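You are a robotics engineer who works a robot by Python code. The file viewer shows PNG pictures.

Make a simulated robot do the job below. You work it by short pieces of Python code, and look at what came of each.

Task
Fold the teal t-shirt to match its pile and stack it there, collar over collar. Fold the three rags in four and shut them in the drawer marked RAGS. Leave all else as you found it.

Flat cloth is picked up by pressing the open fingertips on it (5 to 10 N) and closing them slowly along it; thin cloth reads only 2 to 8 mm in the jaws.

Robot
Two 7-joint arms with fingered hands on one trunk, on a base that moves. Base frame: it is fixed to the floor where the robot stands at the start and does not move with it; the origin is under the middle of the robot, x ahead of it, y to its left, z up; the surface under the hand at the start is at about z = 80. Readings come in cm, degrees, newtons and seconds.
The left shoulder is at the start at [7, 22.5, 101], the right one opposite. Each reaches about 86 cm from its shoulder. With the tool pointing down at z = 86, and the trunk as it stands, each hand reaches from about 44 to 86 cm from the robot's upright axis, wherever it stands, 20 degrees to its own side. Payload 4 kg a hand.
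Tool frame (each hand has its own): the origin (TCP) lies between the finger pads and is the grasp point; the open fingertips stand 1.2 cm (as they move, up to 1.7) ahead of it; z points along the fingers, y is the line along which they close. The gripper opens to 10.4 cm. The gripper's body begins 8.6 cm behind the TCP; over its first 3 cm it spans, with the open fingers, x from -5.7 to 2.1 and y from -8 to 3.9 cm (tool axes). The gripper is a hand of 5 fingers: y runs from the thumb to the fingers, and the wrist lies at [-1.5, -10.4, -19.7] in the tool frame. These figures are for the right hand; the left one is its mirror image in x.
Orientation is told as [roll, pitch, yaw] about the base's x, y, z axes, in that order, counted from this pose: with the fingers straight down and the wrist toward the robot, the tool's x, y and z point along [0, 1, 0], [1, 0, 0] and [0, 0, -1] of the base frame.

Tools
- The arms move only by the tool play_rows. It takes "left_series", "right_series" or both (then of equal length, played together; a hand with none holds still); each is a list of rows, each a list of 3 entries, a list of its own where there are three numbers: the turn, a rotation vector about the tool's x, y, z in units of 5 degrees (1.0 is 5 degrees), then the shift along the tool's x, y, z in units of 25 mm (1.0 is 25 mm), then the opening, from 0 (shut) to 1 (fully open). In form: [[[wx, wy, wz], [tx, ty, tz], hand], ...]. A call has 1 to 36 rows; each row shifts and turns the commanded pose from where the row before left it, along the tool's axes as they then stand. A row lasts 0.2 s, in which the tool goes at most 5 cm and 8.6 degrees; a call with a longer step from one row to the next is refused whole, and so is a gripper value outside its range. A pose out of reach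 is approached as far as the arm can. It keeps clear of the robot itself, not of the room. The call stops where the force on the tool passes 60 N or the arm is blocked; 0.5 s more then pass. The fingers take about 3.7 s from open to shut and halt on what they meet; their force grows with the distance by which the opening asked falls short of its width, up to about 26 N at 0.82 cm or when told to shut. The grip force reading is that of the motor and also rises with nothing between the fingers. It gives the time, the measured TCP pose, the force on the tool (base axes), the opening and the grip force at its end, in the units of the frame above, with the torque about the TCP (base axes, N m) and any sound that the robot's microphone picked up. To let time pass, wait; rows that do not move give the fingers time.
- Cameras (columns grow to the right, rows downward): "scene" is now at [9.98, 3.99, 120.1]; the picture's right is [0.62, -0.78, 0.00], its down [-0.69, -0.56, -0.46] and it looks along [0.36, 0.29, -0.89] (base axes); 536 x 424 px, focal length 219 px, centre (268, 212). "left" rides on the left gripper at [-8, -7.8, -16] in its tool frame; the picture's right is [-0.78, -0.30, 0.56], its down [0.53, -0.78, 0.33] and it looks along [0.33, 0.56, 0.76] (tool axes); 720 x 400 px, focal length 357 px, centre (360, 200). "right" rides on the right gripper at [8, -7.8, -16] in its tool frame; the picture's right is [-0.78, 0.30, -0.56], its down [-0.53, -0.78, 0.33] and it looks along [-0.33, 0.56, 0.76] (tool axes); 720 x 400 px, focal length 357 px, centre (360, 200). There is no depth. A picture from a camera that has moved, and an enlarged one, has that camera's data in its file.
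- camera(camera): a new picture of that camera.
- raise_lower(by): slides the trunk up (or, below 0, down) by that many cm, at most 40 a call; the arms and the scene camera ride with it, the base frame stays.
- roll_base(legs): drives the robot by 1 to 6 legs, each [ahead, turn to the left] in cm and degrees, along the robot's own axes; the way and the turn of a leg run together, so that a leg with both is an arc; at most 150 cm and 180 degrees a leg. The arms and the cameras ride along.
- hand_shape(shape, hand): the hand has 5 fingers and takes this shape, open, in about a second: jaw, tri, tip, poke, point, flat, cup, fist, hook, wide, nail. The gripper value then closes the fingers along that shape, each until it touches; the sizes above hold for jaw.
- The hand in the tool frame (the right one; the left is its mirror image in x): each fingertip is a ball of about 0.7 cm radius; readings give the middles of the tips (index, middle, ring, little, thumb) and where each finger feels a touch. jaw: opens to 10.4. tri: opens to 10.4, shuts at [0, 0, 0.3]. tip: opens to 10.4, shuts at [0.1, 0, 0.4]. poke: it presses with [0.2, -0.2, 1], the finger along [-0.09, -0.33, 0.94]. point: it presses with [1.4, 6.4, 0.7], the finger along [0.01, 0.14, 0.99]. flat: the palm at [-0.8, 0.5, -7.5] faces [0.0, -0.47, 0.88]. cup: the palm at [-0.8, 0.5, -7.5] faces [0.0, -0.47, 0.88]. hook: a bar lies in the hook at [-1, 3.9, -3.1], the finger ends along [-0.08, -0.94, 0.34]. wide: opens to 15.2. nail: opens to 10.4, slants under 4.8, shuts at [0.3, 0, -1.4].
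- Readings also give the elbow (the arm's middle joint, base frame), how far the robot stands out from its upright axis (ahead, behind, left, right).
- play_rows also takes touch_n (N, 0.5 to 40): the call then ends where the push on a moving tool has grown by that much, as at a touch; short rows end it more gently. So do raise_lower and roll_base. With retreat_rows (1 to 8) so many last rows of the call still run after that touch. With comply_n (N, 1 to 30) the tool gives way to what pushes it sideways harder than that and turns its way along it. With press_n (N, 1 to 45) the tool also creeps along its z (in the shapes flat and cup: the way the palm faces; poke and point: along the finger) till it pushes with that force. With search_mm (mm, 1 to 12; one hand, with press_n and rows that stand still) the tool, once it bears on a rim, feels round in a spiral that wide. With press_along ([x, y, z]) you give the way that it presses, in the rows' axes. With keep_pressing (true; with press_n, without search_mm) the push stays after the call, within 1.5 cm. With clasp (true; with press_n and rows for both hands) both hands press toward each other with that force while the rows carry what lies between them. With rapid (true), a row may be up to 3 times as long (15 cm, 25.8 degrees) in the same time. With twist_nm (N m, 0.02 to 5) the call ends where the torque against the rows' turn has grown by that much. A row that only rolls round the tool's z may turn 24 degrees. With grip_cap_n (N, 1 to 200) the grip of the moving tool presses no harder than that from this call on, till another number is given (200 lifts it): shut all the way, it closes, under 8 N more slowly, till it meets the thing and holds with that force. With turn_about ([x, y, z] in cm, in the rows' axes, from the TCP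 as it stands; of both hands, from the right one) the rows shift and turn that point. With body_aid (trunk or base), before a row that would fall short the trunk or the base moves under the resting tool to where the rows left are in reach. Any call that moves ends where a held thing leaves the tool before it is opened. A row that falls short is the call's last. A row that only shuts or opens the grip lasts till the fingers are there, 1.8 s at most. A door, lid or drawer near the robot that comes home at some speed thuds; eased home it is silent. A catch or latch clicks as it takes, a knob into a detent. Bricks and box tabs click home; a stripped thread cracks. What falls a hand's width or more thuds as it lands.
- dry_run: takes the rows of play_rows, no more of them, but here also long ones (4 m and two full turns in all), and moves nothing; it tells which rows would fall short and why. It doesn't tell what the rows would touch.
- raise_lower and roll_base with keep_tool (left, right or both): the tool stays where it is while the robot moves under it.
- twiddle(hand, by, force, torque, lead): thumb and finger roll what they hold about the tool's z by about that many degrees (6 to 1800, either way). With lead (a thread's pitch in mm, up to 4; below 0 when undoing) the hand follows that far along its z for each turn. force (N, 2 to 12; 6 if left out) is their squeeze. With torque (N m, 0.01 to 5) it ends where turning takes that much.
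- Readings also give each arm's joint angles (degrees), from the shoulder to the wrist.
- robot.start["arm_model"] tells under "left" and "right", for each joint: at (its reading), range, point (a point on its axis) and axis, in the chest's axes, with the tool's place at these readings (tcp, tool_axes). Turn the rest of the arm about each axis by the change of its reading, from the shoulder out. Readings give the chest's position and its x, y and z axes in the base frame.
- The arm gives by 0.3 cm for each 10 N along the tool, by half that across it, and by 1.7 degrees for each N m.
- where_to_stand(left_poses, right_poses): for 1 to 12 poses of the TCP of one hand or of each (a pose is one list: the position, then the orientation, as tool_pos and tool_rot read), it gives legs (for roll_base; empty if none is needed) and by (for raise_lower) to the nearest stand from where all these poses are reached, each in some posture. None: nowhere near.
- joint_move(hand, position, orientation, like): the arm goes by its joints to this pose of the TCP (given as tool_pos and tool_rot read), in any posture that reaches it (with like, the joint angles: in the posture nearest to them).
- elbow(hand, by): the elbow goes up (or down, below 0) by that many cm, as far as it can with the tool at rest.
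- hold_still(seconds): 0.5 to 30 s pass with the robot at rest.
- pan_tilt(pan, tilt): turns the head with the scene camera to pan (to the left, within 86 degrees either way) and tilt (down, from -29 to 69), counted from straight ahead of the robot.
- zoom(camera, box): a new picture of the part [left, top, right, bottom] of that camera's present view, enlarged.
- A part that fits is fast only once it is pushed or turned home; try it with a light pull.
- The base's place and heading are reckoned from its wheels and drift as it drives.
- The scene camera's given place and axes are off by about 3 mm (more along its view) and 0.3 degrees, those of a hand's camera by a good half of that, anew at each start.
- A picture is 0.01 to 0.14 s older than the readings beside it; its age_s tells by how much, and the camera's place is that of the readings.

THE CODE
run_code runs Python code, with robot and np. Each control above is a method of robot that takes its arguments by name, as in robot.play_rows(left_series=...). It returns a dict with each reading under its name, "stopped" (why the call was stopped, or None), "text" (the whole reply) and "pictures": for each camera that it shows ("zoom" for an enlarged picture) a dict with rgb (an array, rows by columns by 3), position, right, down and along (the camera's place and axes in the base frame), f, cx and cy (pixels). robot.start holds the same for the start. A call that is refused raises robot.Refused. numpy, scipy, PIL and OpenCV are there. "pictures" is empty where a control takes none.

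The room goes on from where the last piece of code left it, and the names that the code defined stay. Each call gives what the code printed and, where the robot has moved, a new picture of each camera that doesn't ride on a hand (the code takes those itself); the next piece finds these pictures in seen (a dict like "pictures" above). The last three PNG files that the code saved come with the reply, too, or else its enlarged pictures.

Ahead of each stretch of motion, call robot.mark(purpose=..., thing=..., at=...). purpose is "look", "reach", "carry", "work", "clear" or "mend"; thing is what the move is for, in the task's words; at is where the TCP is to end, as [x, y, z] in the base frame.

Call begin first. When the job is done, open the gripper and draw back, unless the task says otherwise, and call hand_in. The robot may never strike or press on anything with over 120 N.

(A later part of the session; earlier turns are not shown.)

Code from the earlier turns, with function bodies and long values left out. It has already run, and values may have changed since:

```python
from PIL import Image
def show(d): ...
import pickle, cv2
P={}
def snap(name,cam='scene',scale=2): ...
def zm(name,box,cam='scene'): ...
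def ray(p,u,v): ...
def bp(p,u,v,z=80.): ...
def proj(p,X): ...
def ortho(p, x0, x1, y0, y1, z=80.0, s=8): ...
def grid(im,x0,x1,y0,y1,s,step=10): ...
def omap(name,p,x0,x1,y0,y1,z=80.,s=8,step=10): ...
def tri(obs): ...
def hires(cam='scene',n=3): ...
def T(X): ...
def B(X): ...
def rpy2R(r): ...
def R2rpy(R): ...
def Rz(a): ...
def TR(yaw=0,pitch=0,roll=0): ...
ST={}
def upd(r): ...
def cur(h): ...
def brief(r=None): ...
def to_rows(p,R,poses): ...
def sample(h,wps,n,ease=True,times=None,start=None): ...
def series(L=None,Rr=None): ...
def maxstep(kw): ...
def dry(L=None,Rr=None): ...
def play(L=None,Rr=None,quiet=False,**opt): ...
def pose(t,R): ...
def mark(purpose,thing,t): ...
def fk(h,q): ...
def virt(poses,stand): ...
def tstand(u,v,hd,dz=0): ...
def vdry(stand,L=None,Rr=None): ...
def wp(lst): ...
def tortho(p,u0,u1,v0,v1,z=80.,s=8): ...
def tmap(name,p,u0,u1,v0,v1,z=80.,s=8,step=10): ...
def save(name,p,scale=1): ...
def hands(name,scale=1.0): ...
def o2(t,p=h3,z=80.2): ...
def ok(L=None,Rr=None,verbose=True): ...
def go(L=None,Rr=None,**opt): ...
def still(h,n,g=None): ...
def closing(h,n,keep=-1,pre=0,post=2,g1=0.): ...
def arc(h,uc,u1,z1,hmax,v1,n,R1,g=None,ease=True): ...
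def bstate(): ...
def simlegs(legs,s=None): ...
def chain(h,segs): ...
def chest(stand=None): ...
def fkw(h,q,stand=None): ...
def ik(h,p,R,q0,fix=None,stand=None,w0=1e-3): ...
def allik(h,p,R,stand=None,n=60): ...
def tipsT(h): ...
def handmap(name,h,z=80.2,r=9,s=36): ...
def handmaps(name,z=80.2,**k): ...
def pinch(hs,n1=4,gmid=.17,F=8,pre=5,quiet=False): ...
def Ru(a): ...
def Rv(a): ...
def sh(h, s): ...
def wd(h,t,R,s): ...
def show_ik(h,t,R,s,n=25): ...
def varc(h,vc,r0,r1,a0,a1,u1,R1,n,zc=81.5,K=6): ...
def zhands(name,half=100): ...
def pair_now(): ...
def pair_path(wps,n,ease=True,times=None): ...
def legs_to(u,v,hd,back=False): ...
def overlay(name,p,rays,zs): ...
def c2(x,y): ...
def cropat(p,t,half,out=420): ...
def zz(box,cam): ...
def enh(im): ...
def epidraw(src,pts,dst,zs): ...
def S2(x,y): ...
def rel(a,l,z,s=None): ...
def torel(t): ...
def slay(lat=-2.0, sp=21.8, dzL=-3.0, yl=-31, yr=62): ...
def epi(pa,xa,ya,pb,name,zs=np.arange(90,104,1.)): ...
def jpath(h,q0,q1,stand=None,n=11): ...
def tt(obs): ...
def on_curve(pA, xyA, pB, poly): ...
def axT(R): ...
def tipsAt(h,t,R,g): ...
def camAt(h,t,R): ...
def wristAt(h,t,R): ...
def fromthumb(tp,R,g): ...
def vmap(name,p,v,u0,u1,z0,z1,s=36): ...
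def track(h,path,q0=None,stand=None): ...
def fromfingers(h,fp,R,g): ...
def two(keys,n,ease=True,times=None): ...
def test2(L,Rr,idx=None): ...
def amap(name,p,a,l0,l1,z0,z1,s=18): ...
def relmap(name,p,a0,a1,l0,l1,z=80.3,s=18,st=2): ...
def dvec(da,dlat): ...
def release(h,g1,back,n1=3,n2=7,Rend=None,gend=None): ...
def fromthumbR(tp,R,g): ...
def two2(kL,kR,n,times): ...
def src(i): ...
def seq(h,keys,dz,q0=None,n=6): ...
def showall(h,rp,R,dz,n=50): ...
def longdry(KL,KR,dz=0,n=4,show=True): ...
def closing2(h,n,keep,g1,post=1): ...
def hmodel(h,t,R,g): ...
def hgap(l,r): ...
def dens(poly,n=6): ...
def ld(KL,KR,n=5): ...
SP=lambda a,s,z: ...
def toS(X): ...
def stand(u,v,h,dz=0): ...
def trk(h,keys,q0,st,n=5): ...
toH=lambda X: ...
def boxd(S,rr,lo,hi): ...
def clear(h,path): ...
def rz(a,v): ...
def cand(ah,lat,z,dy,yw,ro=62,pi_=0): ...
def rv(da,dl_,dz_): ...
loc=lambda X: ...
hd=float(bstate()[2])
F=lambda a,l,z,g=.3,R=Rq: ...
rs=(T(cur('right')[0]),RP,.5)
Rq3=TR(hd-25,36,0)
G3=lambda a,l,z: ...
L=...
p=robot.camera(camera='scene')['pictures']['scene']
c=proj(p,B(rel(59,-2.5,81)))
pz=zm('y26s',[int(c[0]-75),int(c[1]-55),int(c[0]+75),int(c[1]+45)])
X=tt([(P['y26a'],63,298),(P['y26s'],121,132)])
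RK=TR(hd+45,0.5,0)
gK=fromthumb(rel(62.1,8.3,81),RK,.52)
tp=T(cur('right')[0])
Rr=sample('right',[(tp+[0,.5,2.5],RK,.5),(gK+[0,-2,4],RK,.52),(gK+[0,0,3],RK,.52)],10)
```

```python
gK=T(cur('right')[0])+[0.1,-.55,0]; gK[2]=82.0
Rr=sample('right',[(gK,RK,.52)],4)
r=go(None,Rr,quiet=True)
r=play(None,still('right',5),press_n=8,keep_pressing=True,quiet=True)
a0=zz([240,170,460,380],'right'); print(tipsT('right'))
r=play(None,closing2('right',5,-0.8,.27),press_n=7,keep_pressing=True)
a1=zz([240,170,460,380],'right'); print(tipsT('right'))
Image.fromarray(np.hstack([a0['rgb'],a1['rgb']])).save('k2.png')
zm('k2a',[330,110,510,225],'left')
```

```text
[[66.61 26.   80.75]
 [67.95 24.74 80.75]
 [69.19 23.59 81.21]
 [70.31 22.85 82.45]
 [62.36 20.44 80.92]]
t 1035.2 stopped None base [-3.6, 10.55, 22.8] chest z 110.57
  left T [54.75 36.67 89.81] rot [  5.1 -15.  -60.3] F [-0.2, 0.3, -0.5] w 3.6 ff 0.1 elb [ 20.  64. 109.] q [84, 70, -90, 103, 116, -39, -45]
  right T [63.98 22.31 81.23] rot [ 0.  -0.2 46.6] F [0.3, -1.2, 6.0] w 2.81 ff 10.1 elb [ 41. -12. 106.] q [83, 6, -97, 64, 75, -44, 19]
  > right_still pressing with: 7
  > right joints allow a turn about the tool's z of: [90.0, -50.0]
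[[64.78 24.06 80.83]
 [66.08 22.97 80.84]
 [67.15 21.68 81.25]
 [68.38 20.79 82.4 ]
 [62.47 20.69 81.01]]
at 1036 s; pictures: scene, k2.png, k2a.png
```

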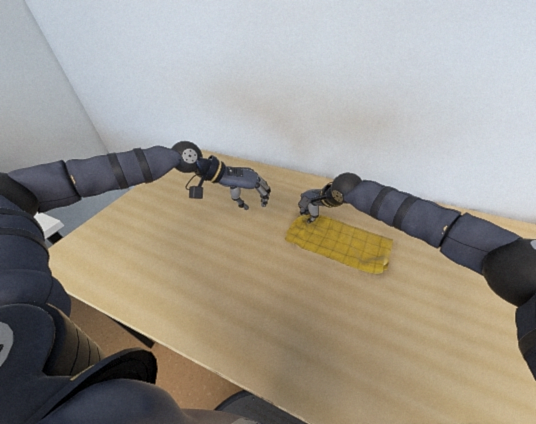

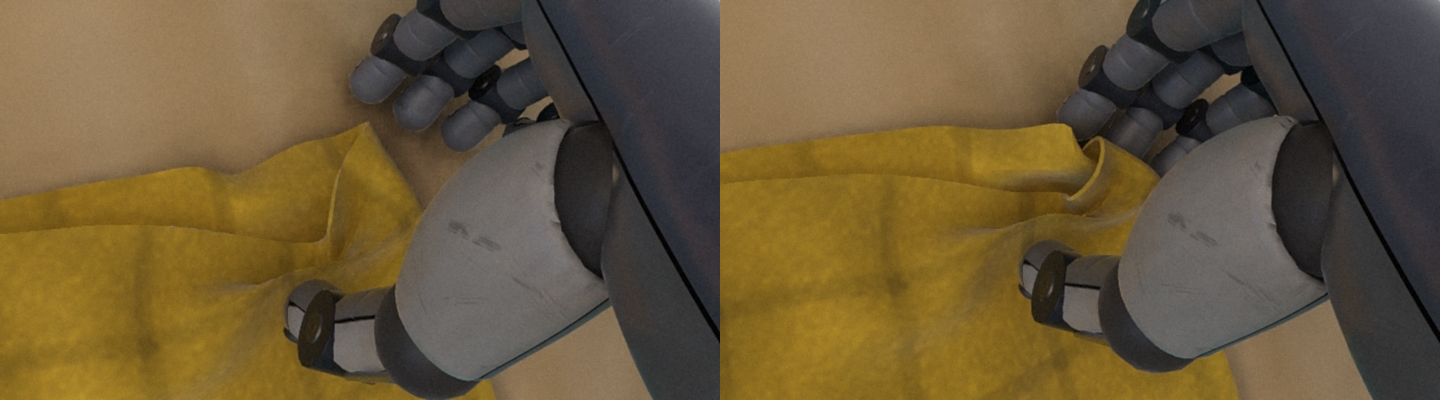

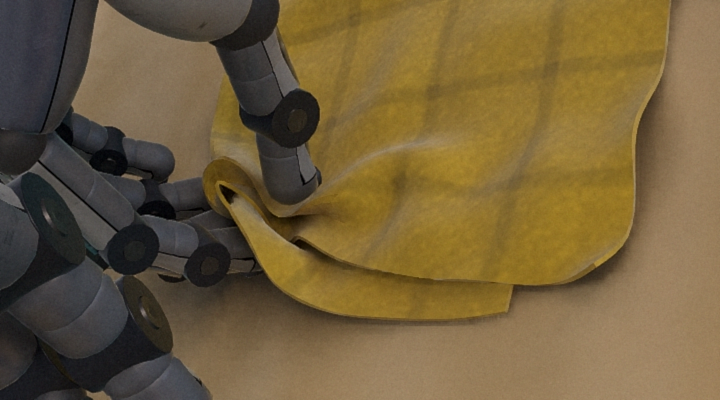

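```python
r=play(None,closing2('right',5,0,0.,post=2),press_n=4,quiet=True,grip_cap_n=18)
print(ST['right_gripper_width'],ST['right_finger_force'],np.round(ST['right_fingertips'],2)[[0,1,4]])
assert ST['right_gripper_width']>.5
tp=T(cur('right')[0]); print(tp,torel(tp))
mark('work','yellow rag',rel(63,-14,83))
Rr=sample('right',[(tp+[0,0,2],TR(hd+46,3,0),0),(tp+dvec(-.9,-.4)+[0,0,5.2],TR(hd+51,8,0),0),(tp+dvec(-2.4,-1.4)+[0,0,9.2],TR(hd+58,15,0),0)],11)
L=sample('left',[(rel(55.5,20.5,86.5),TR(hd-72,27,6),.36)],11)
print(test2(L,Rr))
r=go(L,Rr)
zm('k6a',[300,40,600,300],'left')
zm('k6b',[130,150,430,400],'right')
p=robot.camera(camera='scene')['pictures']['scene']
c=proj(p,B(rel(58,-1,83))); pz=zm('k6s',[int(c[0]-75),int(c[1]-55),int(c[0]+75),int(c[1]+50)])
```

```text
0.61 17.8 [[ 0.58  0.98  0.43]
 [-1.06  0.9   0.4 ]
 [ 0.05 -0.61  0.07]]
[64.04 22.36 81.14] [63.87  9.45 81.14]
left [[81, 69, -89, 101, 122, -37, -52], [75, 68, -85, 99, 130, -37, -63], [69, 66, -81, 96, 137, -37, -74], [68, 65, -80, 95, 140, -38, -77]] elb z [108, 107, 105, 104] maxerr 0.0
right [[84, 9, -95, 68, 74, -43, 20], [85, 14, -93, 76, 75, -40, 16], [85, 19, -91, 81, 79, -37, 10], [85, 20, -90, 83, 80, -36, 8]] elb z [107, 107, 108, 108] maxerr 0.0
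True
t 1041.0 stopped None base [-3.6, 10.55, 22.8] chest z 110.71
  left T [55.44 33.2  86.47] rot [  5.8 -27.  -70.4] F [1.7, 0.8, -0.1] w 3.77 ff 0.1 elb [ 21.  63. 105.] q [67, 65, -80, 95, 139, -38, -77]
  right T [61.68 20.87 90.2 ] rot [ -0.1 -14.8  59.8] F [0.7, 1.6, 0.3] w 0.35 ff 17.9 elb [ 40. -20. 108.] q [85, 20, -90, 83, 80, -36, 7]
  > left joints allow a turn about the tool's z of: [140.0, -20.0]
  > right joints allow a turn about the tool's z of: [150.0, -80.0]
at 1041 s; pictures: scene, k6a.png, k6b.png, k6s.png
```

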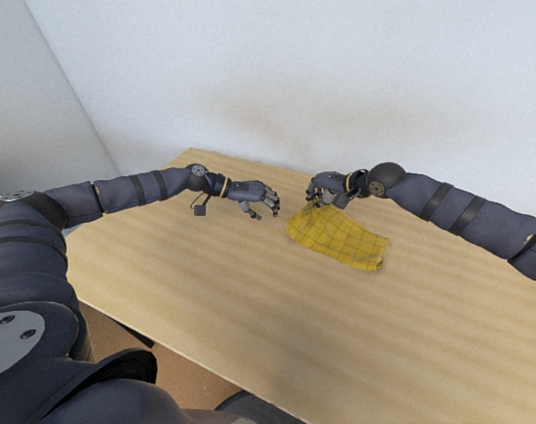

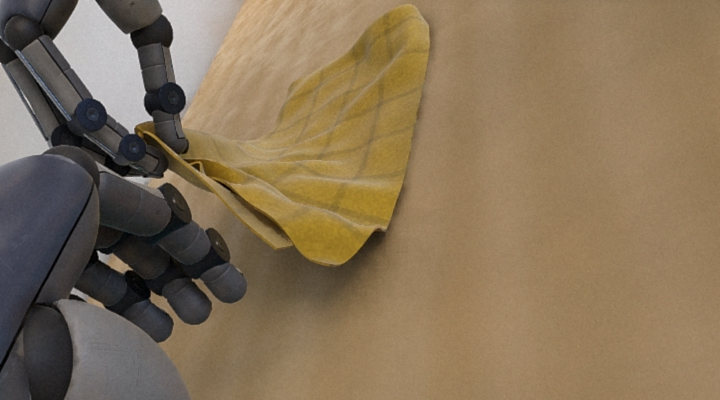

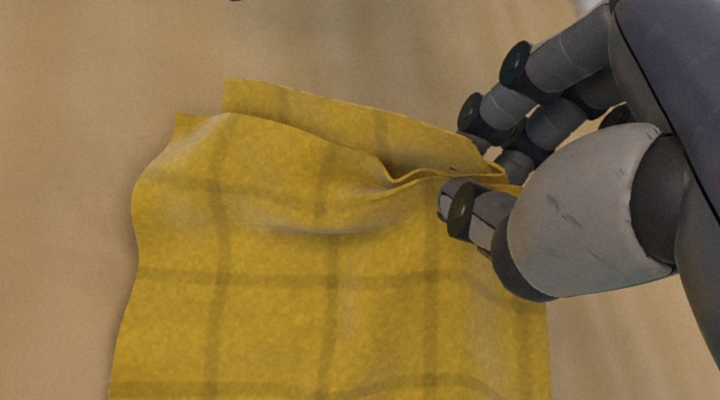

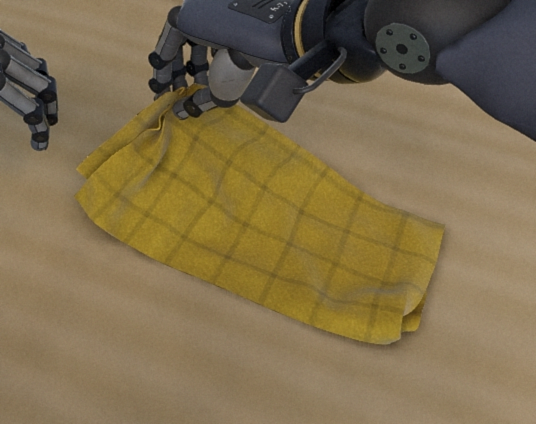

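```python
A_,B_,S_=P['k6a'],P['k6b'],P['k6s']
X=tt([(A_,275,250),(B_,225,79),(S_,76,170)]); print('Nb',X[0],torel(X[0]).round(1),np.round(X[1],0).tolist()); Nb=X[0]
X=tt([(A_,275,250),(B_,225,79)]); print('Nb2',X[0],np.round(X[1],0).tolist())
botB=[(225,79),(260,82),(300,90),(340,100),(380,110),(420,122),(460,135),(480,160),(503,170)]
botE=[X[0]]
for xy in [(255,233),(235,212),(215,192),(190,168),(160,143)]: o=on_curve(A_,xy,B_,botB); print('bot',o); botE.append(o[1])
topB=[(175,113),(195,117),(215,115),(235,113),(265,120),(300,128),(340,146),(375,158),(390,180),(410,172),(440,172)]
topE=[]
for xy in [(340,265),(315,263),(297,250),(280,226),(255,206),(228,186),(205,174)]: o=on_curve(A_,xy,B_,topB); print('top',o); topE.append(o[1])
hemB=[(175,113),(172,140),(155,160),(135,185),(131,205),(137,250),(133,285),(120,330),(110,395)]
hemP=[]
for xy in [(355,255),(368,238),(387,230),(400,190),(412,140)]: o=on_curve(A_,xy,B_,hemB); print('hem',o); hemP.append(o[1])
o=on_curve(A_,(290,246),B_,[(225,79),(222,112)]); print('bot hem',o)
tmap('k6m',S_,44,72,-10,32,80.5,22,2)
```

```text
Nb [55.75 27.36 85.31] [55.7 14.7 85.3] [[6.0, -1.0], [9.0, -7.0], [1.0, 1.0]]
Nb2 [55.76 27.26 85.26] [[8.0, -2.0], [9.0, -4.0]]
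bot (np.float64(0.1), array([56.88, 26.48, 86.1 ]), array([274.,  85.]))
bot (np.float64(0.30000000000000004), array([57.44, 25.7 , 87.11]), array([303.,  91.]))
bot (np.float64(0.30000000000000004), array([58.13, 24.86, 88.1 ]), array([337.,  99.]))
bot (np.float64(0.30000000000000004), array([59.03, 23.78, 89.37]), array([383., 111.]))
bot (np.float64(0.30000000000000004), array([60.46, 22.3 , 90.84]), array([452., 132.]))
top (np.float64(0.1), array([54.6 , 26.82, 82.84]), array([180., 114.]))
top (np.float64(0.1), array([55.65, 26.62, 83.32]), array([214., 115.]))
top (np.float64(0.2), array([56.09, 26.29, 84.15]), array([234., 113.]))
top (np.float64(0.30000000000000004), array([56.39, 25.53, 85.23]), array([254., 117.]))
top (np.float64(0.30000000000000004), array([57.25, 24.67, 86.31]), array([292., 126.]))
top (np.float64(0.30000000000000004), array([58.55, 23.4 , 87.33]), array([344., 147.]))
top (np.float64(0.2), array([60.18, 22.05, 87.99]), array([400., 176.]))
hem (np.float64(0.30000000000000004), array([54.36, 25.85, 82.25]), array([169., 144.]))
hem (np.float64(0.30000000000000004), array([53.79, 25.01, 82.19]), array([151., 164.]))
hem (np.float64(0.1), array([53.39, 24.02, 81.41]), array([132., 199.]))
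hem (np.float64(0.2), array([53.44, 20.37, 80.61]), array([126., 310.]))
hem (np.float64(21.9), array([52.68, 17.69, 81.35]), array([110., 395.]))
bot hem (np.float64(0.30000000000000004), array([55.49, 27.13, 85.12]), array([225.,  79.]))
at 1041 s; pictures: k6m.png
```

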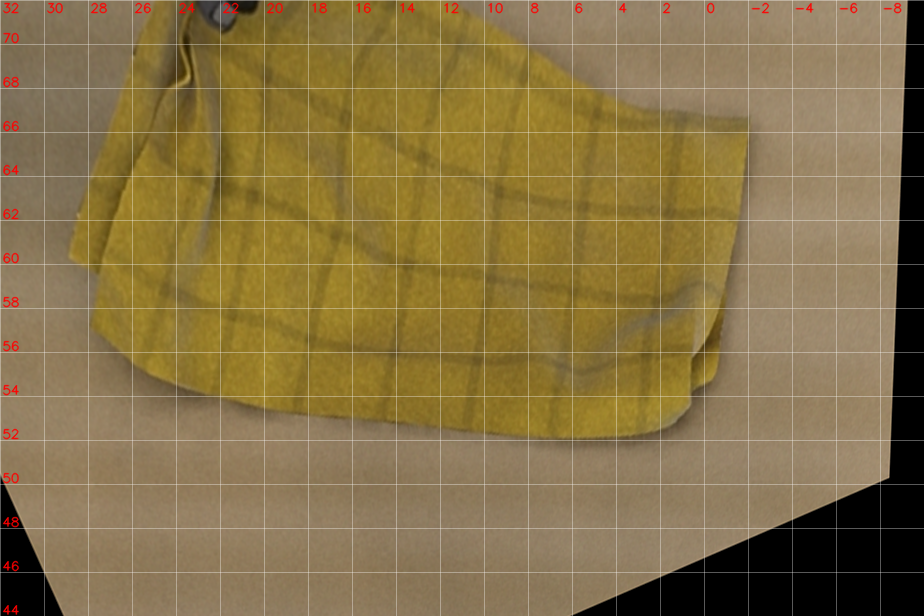

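```python
pr,Rq_=cur('right'); pr=T(pr); rs=(pr,Rq_,0)
apex=pr+[0,0,-.3]
bE=dens(botE); tE=dens(topE+[apex]); hP=dens([topE[0]]+hemP[:4]+[np.array([53,15,80.4])])
surf=np.vstack([h_+(apex-h_)*f for h_ in hP[8:] for f in np.linspace(0,1,14)]+[bE,tE,hP])
e_=np.array([.55,-.53,.65]); h_=np.array([-.3,-.72,-.62]); n_=np.array([-.81,-.15,.56])
Pg=botE[0]+1.6*e_+3.1*h_; th=Pg-1.45*n_; print(Pg,th)
for yaw,pi_,ro in [(-128,38,25),(-135,35,28),(-140,35,30)]:
    R=TR(yaw,pi_,ro); g=.46; t=fromthumb(th,R,g)
    for d in [(-.5,6.5,2.5),(0.5,6.5,1.5)]:
        m=[];hg=[]
        for f in np.linspace(0,1,9):
            tt_=t+np.array(d)*f; S,rr=hmodel('left',tt_,R,g)
            D=(np.linalg.norm(S[:,None]-surf[None],axis=2).min(1)-rr)
            m.append([D[0:7].min(),D[7:14].min(),D[14:21].min(),D[21:28].min(),D[28:34].min(),(S[:,2]-rr).min()-80]); hg.append(hgap((tt_,R,g),rs)[0])
        print((yaw,pi_,ro),d,np.min(m,0).round(1),'hands',min(hg),'closed',hgap((Pg,R,0),rs)[0])
```

```text
[55.71 24.18 84.38] [56.88 24.4  83.56]
(-128, 38, 25) (-0.5, 6.5, 2.5) [ 3.7  3.   2.3  1.8 -0.2  2.8] hands 1.7 closed 2.0
(-128, 38, 25) (0.5, 6.5, 1.5) [3.1 2.2 1.4 1.1 0.1 2.8] hands 1.7 closed 2.0
(-135, 35, 28) (-0.5, 6.5, 2.5) [ 3.8  3.3  2.9  2.5 -0.2  2.8] hands 2.5 closed 2.2
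(-135, 35, 28) (0.5, 6.5, 1.5) [3.2 2.6 2.  1.8 0.1 2.8] hands 2.5 closed 2.2
(-140, 35, 30) (-0.5, 6.5, 2.5) [ 4.   3.6  3.2  2.8 -0.2  2.8] hands 2.9 closed 2.2
(-140, 35, 30) (0.5, 6.5, 1.5) [3.3 2.9 2.3 2.1 0.2 2.8] hands 2.9 closed 2.2
at 1041 s; pictures: none, as the robot has not moved
```

```python
import inspect
brief()
print(Pg,th,e_,h_,n_)
sc=robot.camera(camera='scene')['pictures']['scene']; Image.fromarray(sc['rgb']).resize((1072,848)).save('sc.png')
hands('hh')
pz=zm('z1',[150,60,400,260])
```

```text
t 1041.0 stopped None base [-3.6, 10.55, 22.8] chest z 110.71
  left T [55.44 33.2  86.47] rot [  5.8 -27.  -70.4] F [1.7, 0.8, -0.1] w 3.77 ff 0.1 elb [ 21.  63. 105.] q [67, 65, -80, 95, 139, -38, -77]
  right T [61.68 20.87 90.2 ] rot [ -0.1 -14.8  59.8] F [0.7, 1.6, 0.3] w 0.35 ff 17.9 elb [ 40. -20. 108.] q [85, 20, -90, 83, 80, -36, 7]
[55.71 24.18 84.38] [56.88 24.4  83.56] [ 0.55 -0.53  0.65] [-0.3  -0.72 -0.62] [-0.81 -0.15  0.56]
at 1041 s; pictures: sc.png, hh.png, z1.png
```

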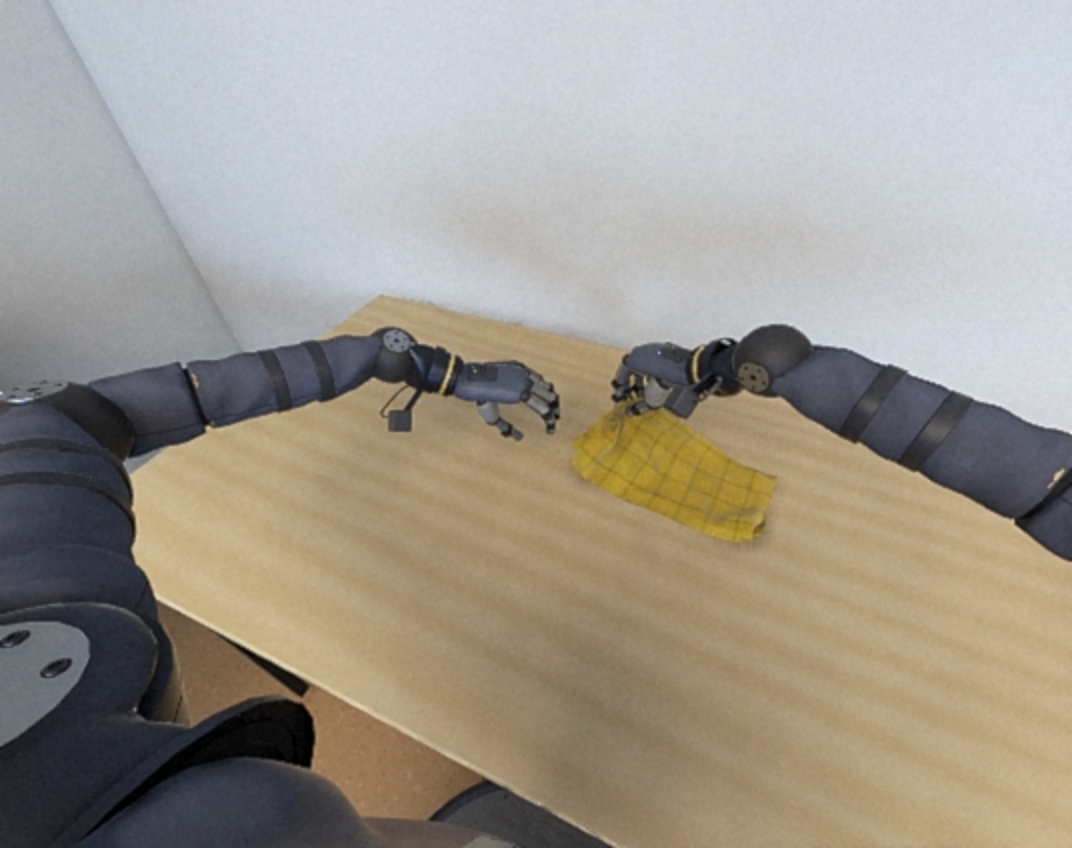

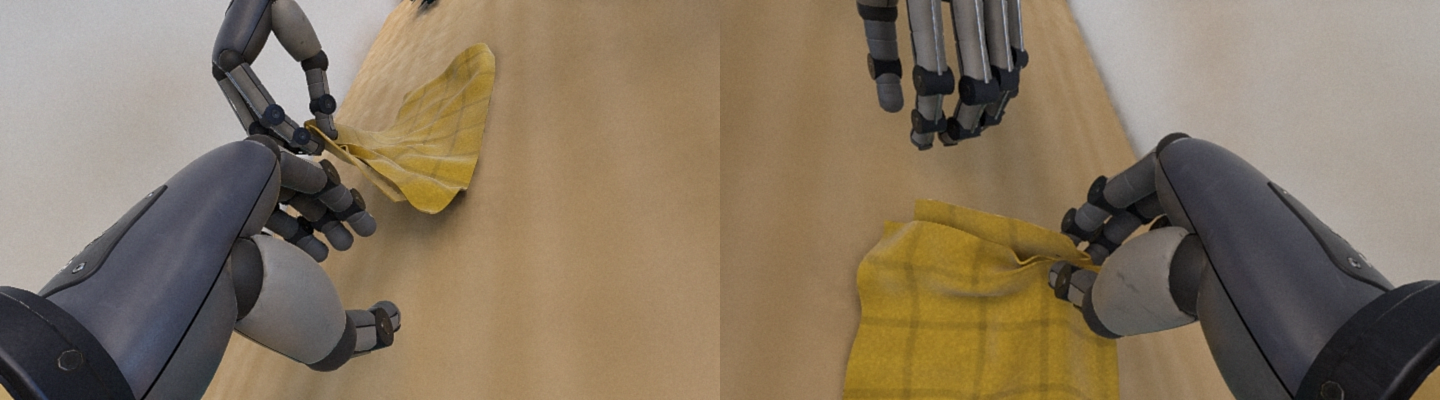

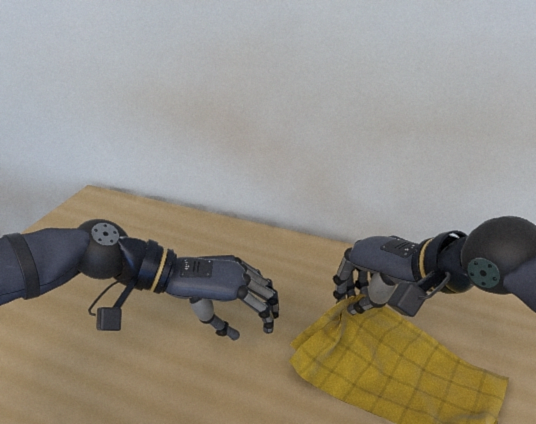

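```python
import linecache
RG=TR(-130,38,25); g=.46
th2=th-0.3*n_
gO=fromthumb(th2,RG,g); print(gO,tipsAt('left',gO,RG,g).round(1))
for d in [(0.5,6.5,1.0),(0.5,6.5,.3),(1.5,6.5,.5),(2.5,6,1.),(-.5,6.5,0)]:
    m=[];hg=[]
    for f in np.linspace(0,1,9):
        tt_=gO+np.array(d)*f; S,rr=hmodel('left',tt_,RG,g)
        D=(np.linalg.norm(S[:,None]-surf[None],axis=2).min(1)-rr)
        m.append([D[0:7].min(),D[7:14].min(),D[14:21].min(),D[21:28].min(),D[28:34].min(),(S[:,2]-rr).min()-80]); hg.append(hgap((tt_,RG,g),rs)[0])
    print(d,np.min(m,0).round(1),'hands',min(hg),'closed',hgap((Pg,RG,0),rs)[0])
print('botE',np.round(botE,1)); print('topE',np.round(topE,1)); print('hem',np.round(hemP,1))
a=zm('k7a',[280,60,560,260],'left'); b=zm('k7b',[110,160,410,380],'right')
for nm,p in (('k7a',a),('k7b',b)):
    im=p['rgb'].copy()
    for X,c in ((Pg,(255,0,0)),(th2,(0,0,255))):
        x=proj(p,B(X)); cv2.circle(im,(int(x[0]),int(x[1])),6,c,2)
    for X in tipsAt('left',gO,RG,g)[:3]:
        x=proj(p,B(X)); cv2.circle(im,(int(x[0]),int(x[1])),6,(0,255,255),2)
    Image.fromarray(im).save(nm+'.png')
```

```text
[55.52 22.69 85.54] [[53.4 20.8 87. ]
 [54.9 20.1 87.5]
 [56.3 19.7 88.4]
 [57.7 20.2 89.9]
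 [57.1 24.4 83.4]]
(0.5, 6.5, 1.0) [2.6 1.7 1.  0.8 0.4 2.6] hands 1.7 closed 2.0
(0.5, 6.5, 0.3) [2.  1.5 0.7 0.6 0.4 2.6] hands 1.7 closed 2.0
(1.5, 6.5, 0.5) [1.6 0.8 0.2 0.3 0.4 2.6] hands 1.7 closed 2.0
(2.5, 6, 1.0) [ 1.2  0.3 -0.2  0.1  0.4  2.6] hands 1.5 closed 2.0
(-0.5, 6.5, 0) [2.6 1.9 1.3 0.9 0.4 2.6] hands 1.7 closed 2.0
botE [[55.8 27.3 85.3]
 [56.9 26.5 86.1]
 [57.4 25.7 87.1]
 [58.1 24.9 88.1]
 [59.  23.8 89.4]
 [60.5 22.3 90.8]]
topE [[54.6 26.8 82.8]
 [55.6 26.6 83.3]
 [56.1 26.3 84.2]
 [56.4 25.5 85.2]
 [57.2 24.7 86.3]
 [58.6 23.4 87.3]
 [60.2 22.  88. ]]
hem [[54.4 25.8 82.2]
 [53.8 25.  82.2]
 [53.4 24.  81.4]
 [53.4 20.4 80.6]
 [52.7 17.7 81.4]]
at 1041 s; pictures: k7a.png, k7b.png
```

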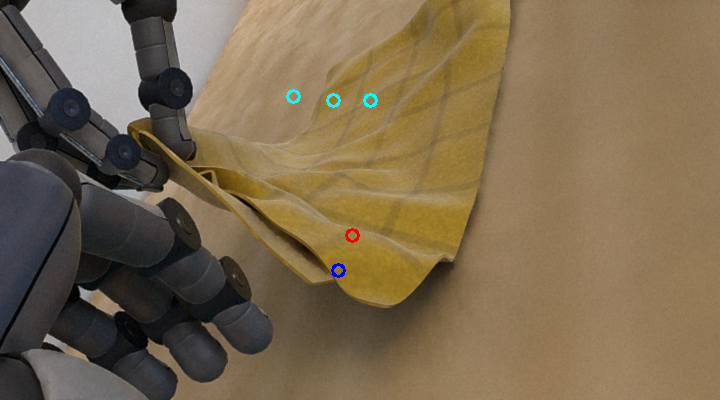

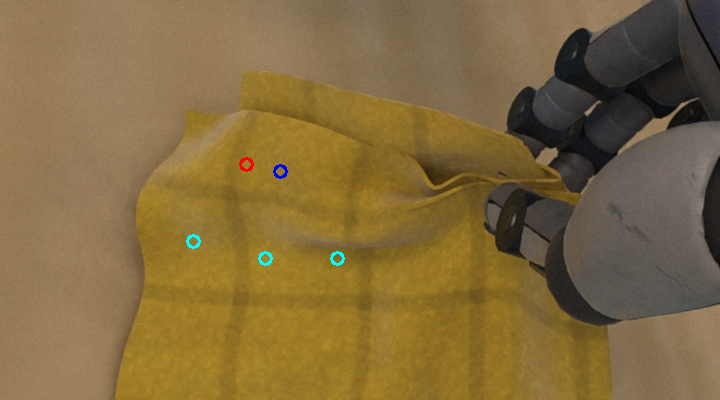

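```python
def chk(L):
    m=[];hg=[]
    for p,R,g in L:
        S,rr=hmodel('left',T(p),R,g)
        D=(np.linalg.norm(S[:,None]-surf[None],axis=2).min(1)-rr)
        m.append([D[0:7].min(),D[7:14].min(),D[14:21].min(),D[21:28].min(),D[28:34].min(),(S[:,2]-rr).min()-80]); hg.append(hgap((T(p),R,g),rs)[0])
    print(np.min(m,0).round(1),'hands',min(hg))
L=sample('left',[((55.4,31.6,86.5),TR(-105,33,17),.44),(gO+[0.3,5.5,.7],RG,.46),(gO+[0.1,2.5,.3],RG,.46)],16)
chk(L); print(test2(L,None))
L2=sample('left',[(gO,RG,.46)],4,start=L[-1]); print(test2(L+L2,None))
```

```text
[2.4 1.7 1.1 0.9 0.6 2.9] hands 2.4
left [[64, 59, -74, 85, 147, -55, -95], [64, 50, -72, 71, 150, -74, -109], [67, 36, -72, 51, 150, -95, -120], [66, 34, -73, 53, 150, -92, -120]] elb z [103, 101, 100, 99] maxerr 0.01
True
left [[64, 57, -74, 81, 148, -59, -99], [65, 44, -72, 61, 150, -85, -115], [66, 34, -73, 53, 150, -92, -120], [66, 32, -73, 54, 150, -89, -119]] elb z [102, 100, 99, 99] maxerr 0.01
True
at 1041 s; pictures: scene
```

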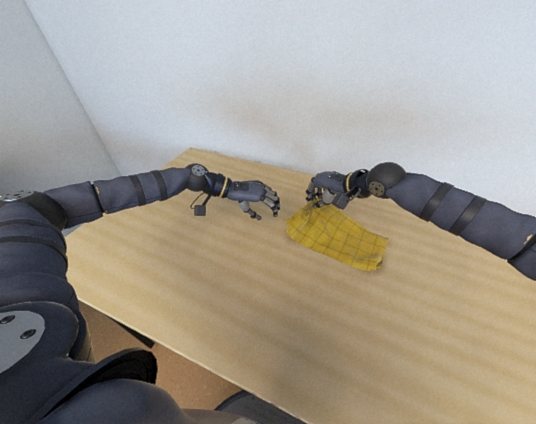

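```python
print([j['range'] for j in robot.start['arm_model']['left']['joints']] if 'joints' in robot.start['arm_model']['left'] else robot.start['arm_model']['left'])
mark('reach','yellow rag',gO)
r=go(L,None)
a=zm('k8a',[250,130,510,330],'left'); b=zm('k8b',[80,130,410,380],'right')
```

```text
{'at': [-5.3, 79.09, 43.33, 114.56, 82.88, -93.74, 17.04], 'range': [[-66.0, 170.0], [-23.0, 147.0], [-147.0, 147.0], [2.0, 144.0], [-164.0, 164.0], [-115.0, 115.0], [-172.0, 172.0]], 'point': [[6.99, 15.48, 0.01], [6.99, 22.48, 0.01], [6.81, 32.2, -1.85], [7.98, 55.14, -4.99], [15.77, 54.16, 1.39], [31.01, 48.04, 14.62], [34.32, 48.04, 10.23]], 'axis': [[0.0, -1.0, -0.0002], [0.9957, 0.0, -0.0923], [0.0175, -0.982, 0.1883], [0.6173, -0.1375, -0.7746], [-0.7226, 0.2902, -0.6274], [-0.2322, -0.9568, -0.1751], [-0.6025, 0.0002, 0.7981]], 'slides': [False, False, False, False, False, False, False], 'tcp': [41.47, 46.53, -5.1], 'tool_axes': [[-0.0017, 1.0, -0.0016], [1.0, 0.0018, 0.0009], [0.0009, -0.0015, -1.0]]}
t 1044.7 stopped None base [-3.6, 10.55, 22.8] chest z 110.59
  left T [55.58 25.2  85.79] rot [  25.   -37.9 -130.1] F [1.5, -0.3, 0.3] w 4.7 ff 0.1 elb [33. 51. 98.] q [62, 32, -62, 53, 142, -94, -116]
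  right T [61.68 20.86 90.15] rot [ -0.2 -14.9  59.9] F [-0.1, 0.5, 0.1] w 0.35 ff 18.3 elb [ 40. -20. 108.] q [85, 20, -90, 83, 79, -36, 7]
  > left joints allow a turn about the tool's z of: [70.0, -100.0]
at 1045 s; pictures: scene, k8a.png, k8b.png
```

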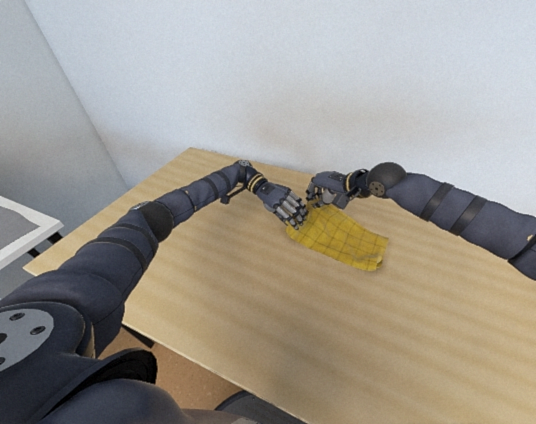

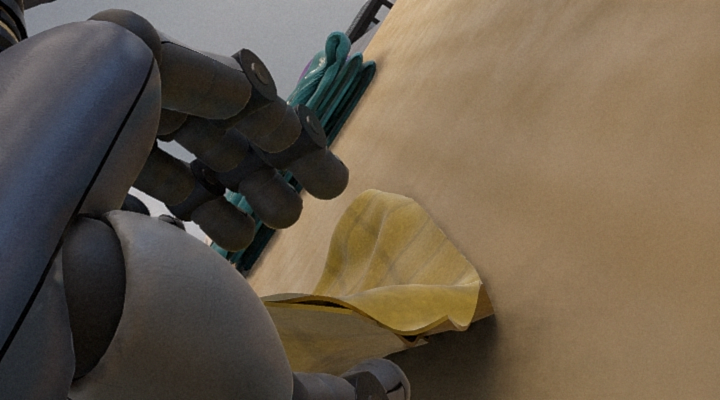

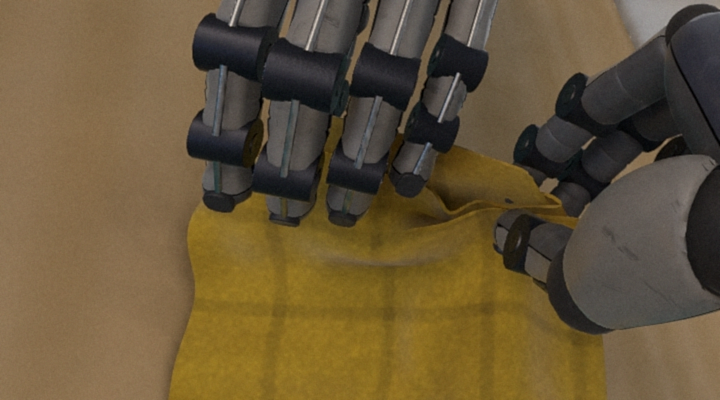

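```python
L=sample('left',[(gO,RG,.46)],4)
r=go(L,None,quiet=True)
print(tipsT('left').round(1))
a=zm('k9a',[250,180,530,400],'left'); b=zm('k9b',[80,130,410,380],'right')
p=robot.camera(camera='scene')['pictures']['scene']
c=proj(p,B([57,16,83])); pz=zm('k9s',[int(c[0]-70),int(c[1]-50),int(c[0]+70),int(c[1]+50)])
```

```text
[[53.5 20.8 86.9]
 [54.8 20.1 87.5]
 [56.3 19.7 88.2]
 [57.6 19.9 89.8]
 [57.1 24.3 83.4]]
at 1046 s; pictures: scene, k9a.png, k9b.png, k9s.png
```

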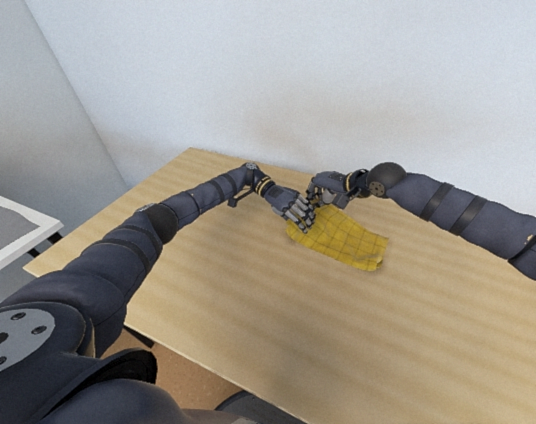

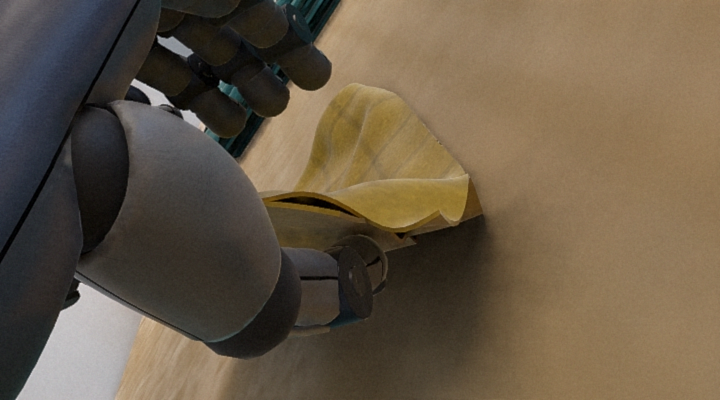

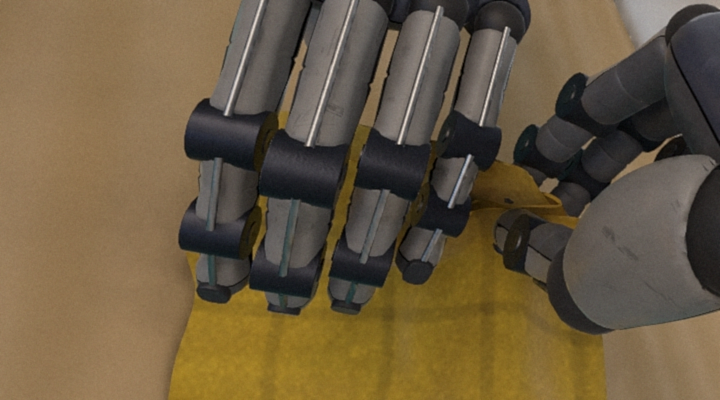

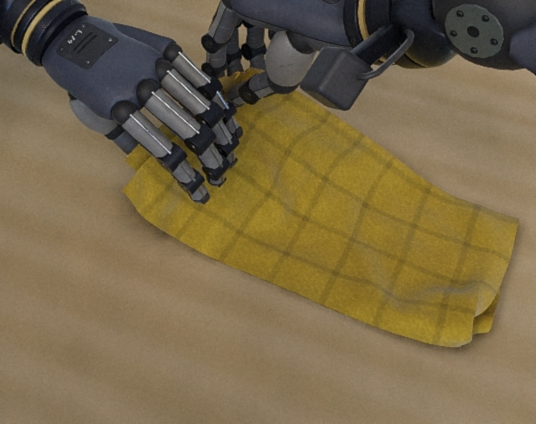

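```python
L=sample('left',[(Pg+[.1,-.2,0],RG,0.)],9,ease=False); L+= [L[-1]]*2
r=go(L,None,grip_cap_n=17)
print(tipsT('left').round(1))
a=zm('k10a',[250,180,530,400],'left'); b=zm('k10b',[80,130,410,380],'right')
p=robot.camera(camera='scene')['pictures']['scene']
c=proj(p,B([57,16,83])); pz=zm('k10s',[int(c[0]-70),int(c[1]-50),int(c[0]+70),int(c[1]+50)])
```

```text
t 1048.7 stopped None base [-3.6, 10.55, 22.8] chest z 110.51
  left T [55.81 24.02 84.46] rot [  25.1  -37.9 -130.2] F [1.4, -2.7, 2.1] w 0.0 ff 17.2 elb [33. 50. 97.] q [61, 30, -63, 51, 142, -93, -118]
  right T [61.67 20.86 90.09] rot [ -0.2 -14.9  59.9] F [-0.3, 1.2, -1.0] w 0.35 ff 17.8 elb [ 40. -20. 108.] q [85, 20, -90, 83, 79, -36, 8]
  > left_mean force: [1.24, -2.64, 1.44]
  > right_mean force: [-0.2, 0.96, -0.58]
  > left joints allow a turn about the tool's z of: [60.0, -100.0]
[[55.1 23.9 84. ]
 [56.7 23.  84.6]
 [58.2 22.9 85.3]
 [59.5 23.1 86.9]
 [56.3 24.4 83.6]]
at 1049 s; pictures: scene, k10a.png, k10b.png, k10s.png
```

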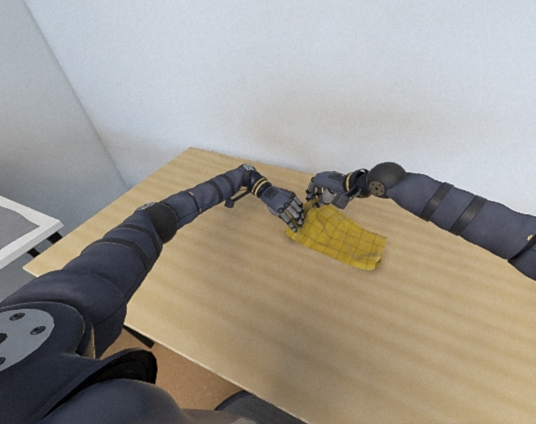

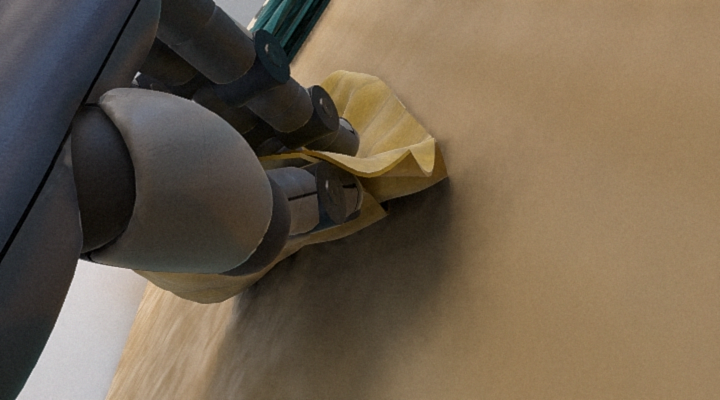

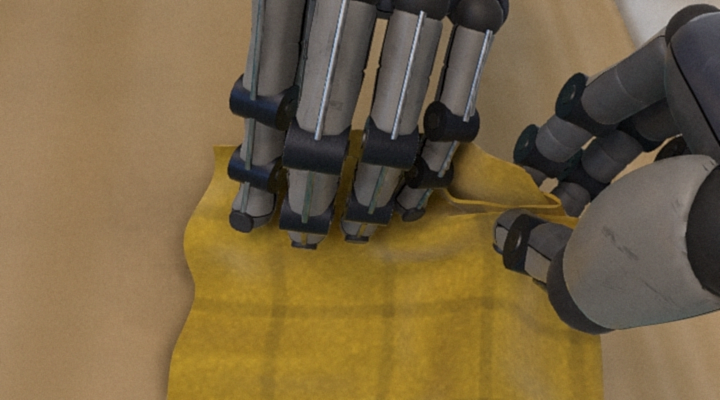

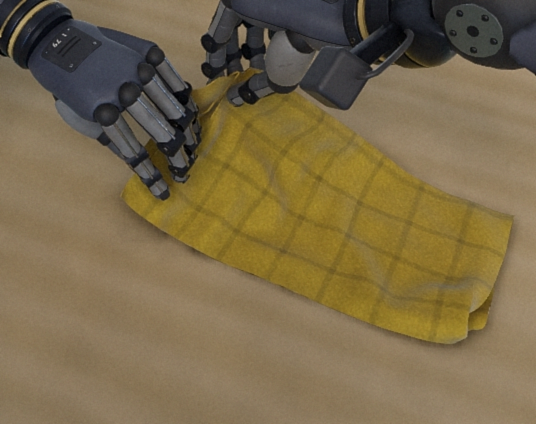

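```python
a=zm('k11a',[330,220,440,300],'left')
im=a['rgb'].astype(float); im=(255*(im/255)**0.6).astype(np.uint8); Image.fromarray(im).resize((1080,600)).save('k11a.png')
b=zm('k11b',[280,230,460,350],'left')
im=b['rgb'].astype(float); im=(255*(im/255)**0.6).astype(np.uint8); Image.fromarray(im).resize((1080,600)).save('k11b.png')
c_=zm('k11c',[250,190,370,290],'right')
print({k:v for k,v in ST.items() if 'touch' in k or 'feel' in k})
```

```text
{'left_touch': [None, None, None, None, [-0.32, -1.91, 1.04]], 'right_touch': [[0.9, 1.12, 1.25], None, None, None, None]}
at 1049 s; pictures: k11a.png, k11b.png, k11c.png
```

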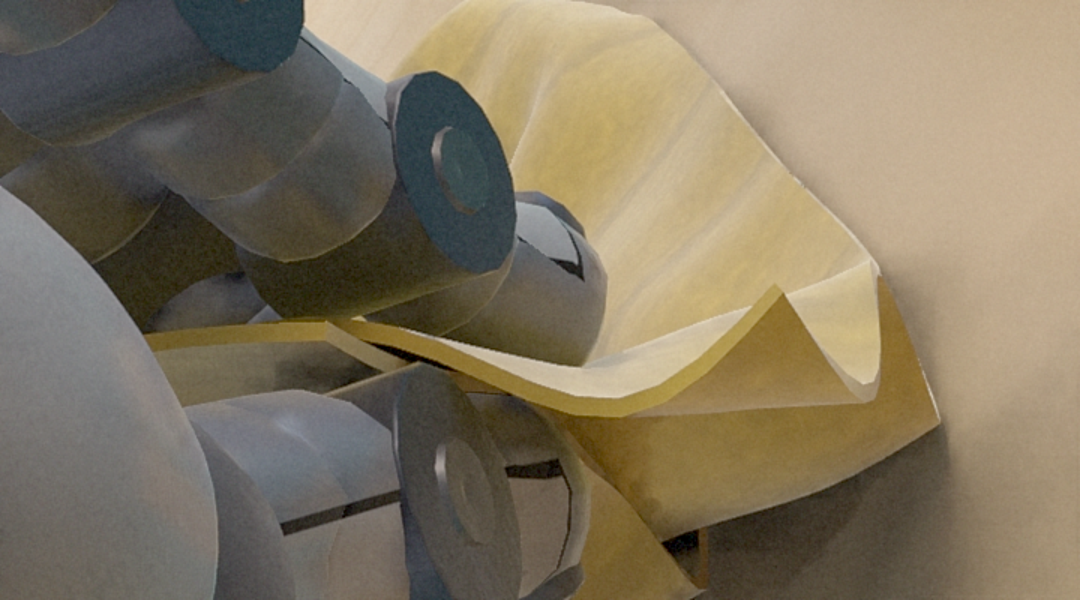

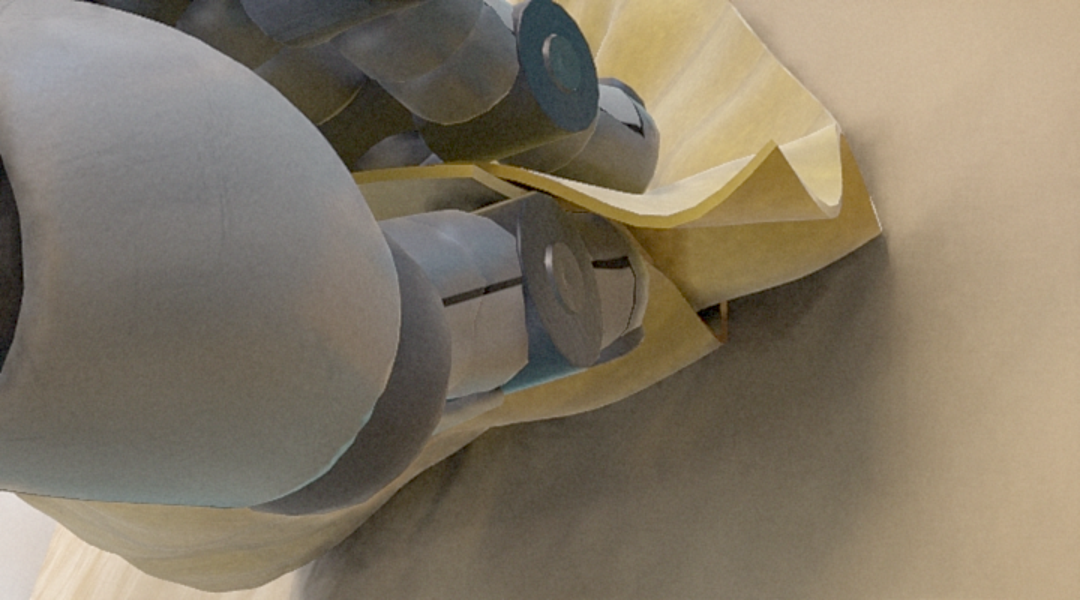

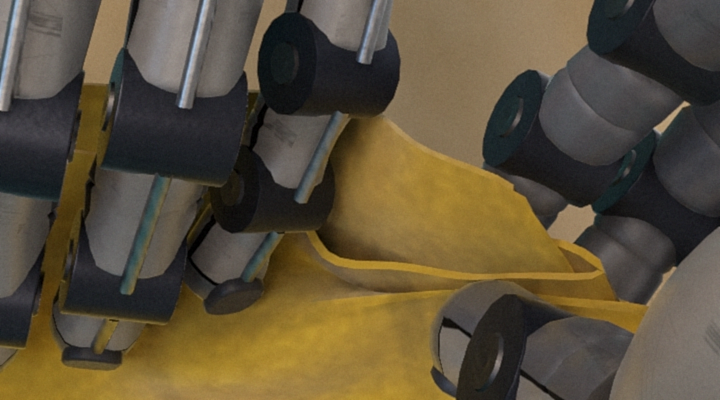

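```python
tmap('k12m',P['k10s'],46,72,-8,30,80.5,24,2)
pr_=robot.camera(camera='right')['pictures']['right']; Image.fromarray(pr_['rgb']).save('k12r.png')
print(T(cur('left')[0]),T(cur('right')[0]),np.linalg.norm(cur('left')[0]-cur('right')[0]))
import re
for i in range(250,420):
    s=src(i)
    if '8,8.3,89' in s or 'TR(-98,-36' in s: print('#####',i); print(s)
```

```text
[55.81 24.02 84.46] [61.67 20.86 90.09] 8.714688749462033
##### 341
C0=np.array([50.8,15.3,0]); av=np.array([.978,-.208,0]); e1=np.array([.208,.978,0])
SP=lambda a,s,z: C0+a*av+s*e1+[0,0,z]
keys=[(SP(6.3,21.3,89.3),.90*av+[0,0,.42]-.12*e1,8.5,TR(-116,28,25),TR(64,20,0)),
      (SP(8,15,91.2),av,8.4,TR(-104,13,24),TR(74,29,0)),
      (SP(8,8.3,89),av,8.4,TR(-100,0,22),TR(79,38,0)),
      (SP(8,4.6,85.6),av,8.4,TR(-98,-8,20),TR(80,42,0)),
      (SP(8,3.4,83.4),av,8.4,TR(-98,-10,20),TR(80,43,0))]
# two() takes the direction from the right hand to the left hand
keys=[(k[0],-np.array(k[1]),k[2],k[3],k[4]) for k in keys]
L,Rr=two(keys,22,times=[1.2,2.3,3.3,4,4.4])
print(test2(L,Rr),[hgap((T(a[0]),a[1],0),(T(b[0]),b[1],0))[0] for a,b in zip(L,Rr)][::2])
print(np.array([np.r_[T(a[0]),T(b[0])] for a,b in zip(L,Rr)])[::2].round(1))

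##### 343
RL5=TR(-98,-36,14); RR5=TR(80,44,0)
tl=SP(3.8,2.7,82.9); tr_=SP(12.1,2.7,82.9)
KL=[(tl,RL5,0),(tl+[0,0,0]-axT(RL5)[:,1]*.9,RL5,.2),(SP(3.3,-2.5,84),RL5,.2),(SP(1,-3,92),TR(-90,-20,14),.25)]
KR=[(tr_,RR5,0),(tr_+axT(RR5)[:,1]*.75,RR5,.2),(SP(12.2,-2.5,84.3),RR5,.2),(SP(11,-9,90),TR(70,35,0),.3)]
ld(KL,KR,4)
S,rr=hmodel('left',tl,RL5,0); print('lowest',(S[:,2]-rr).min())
at 1049 s; pictures: k12m.png, k12r.png
```

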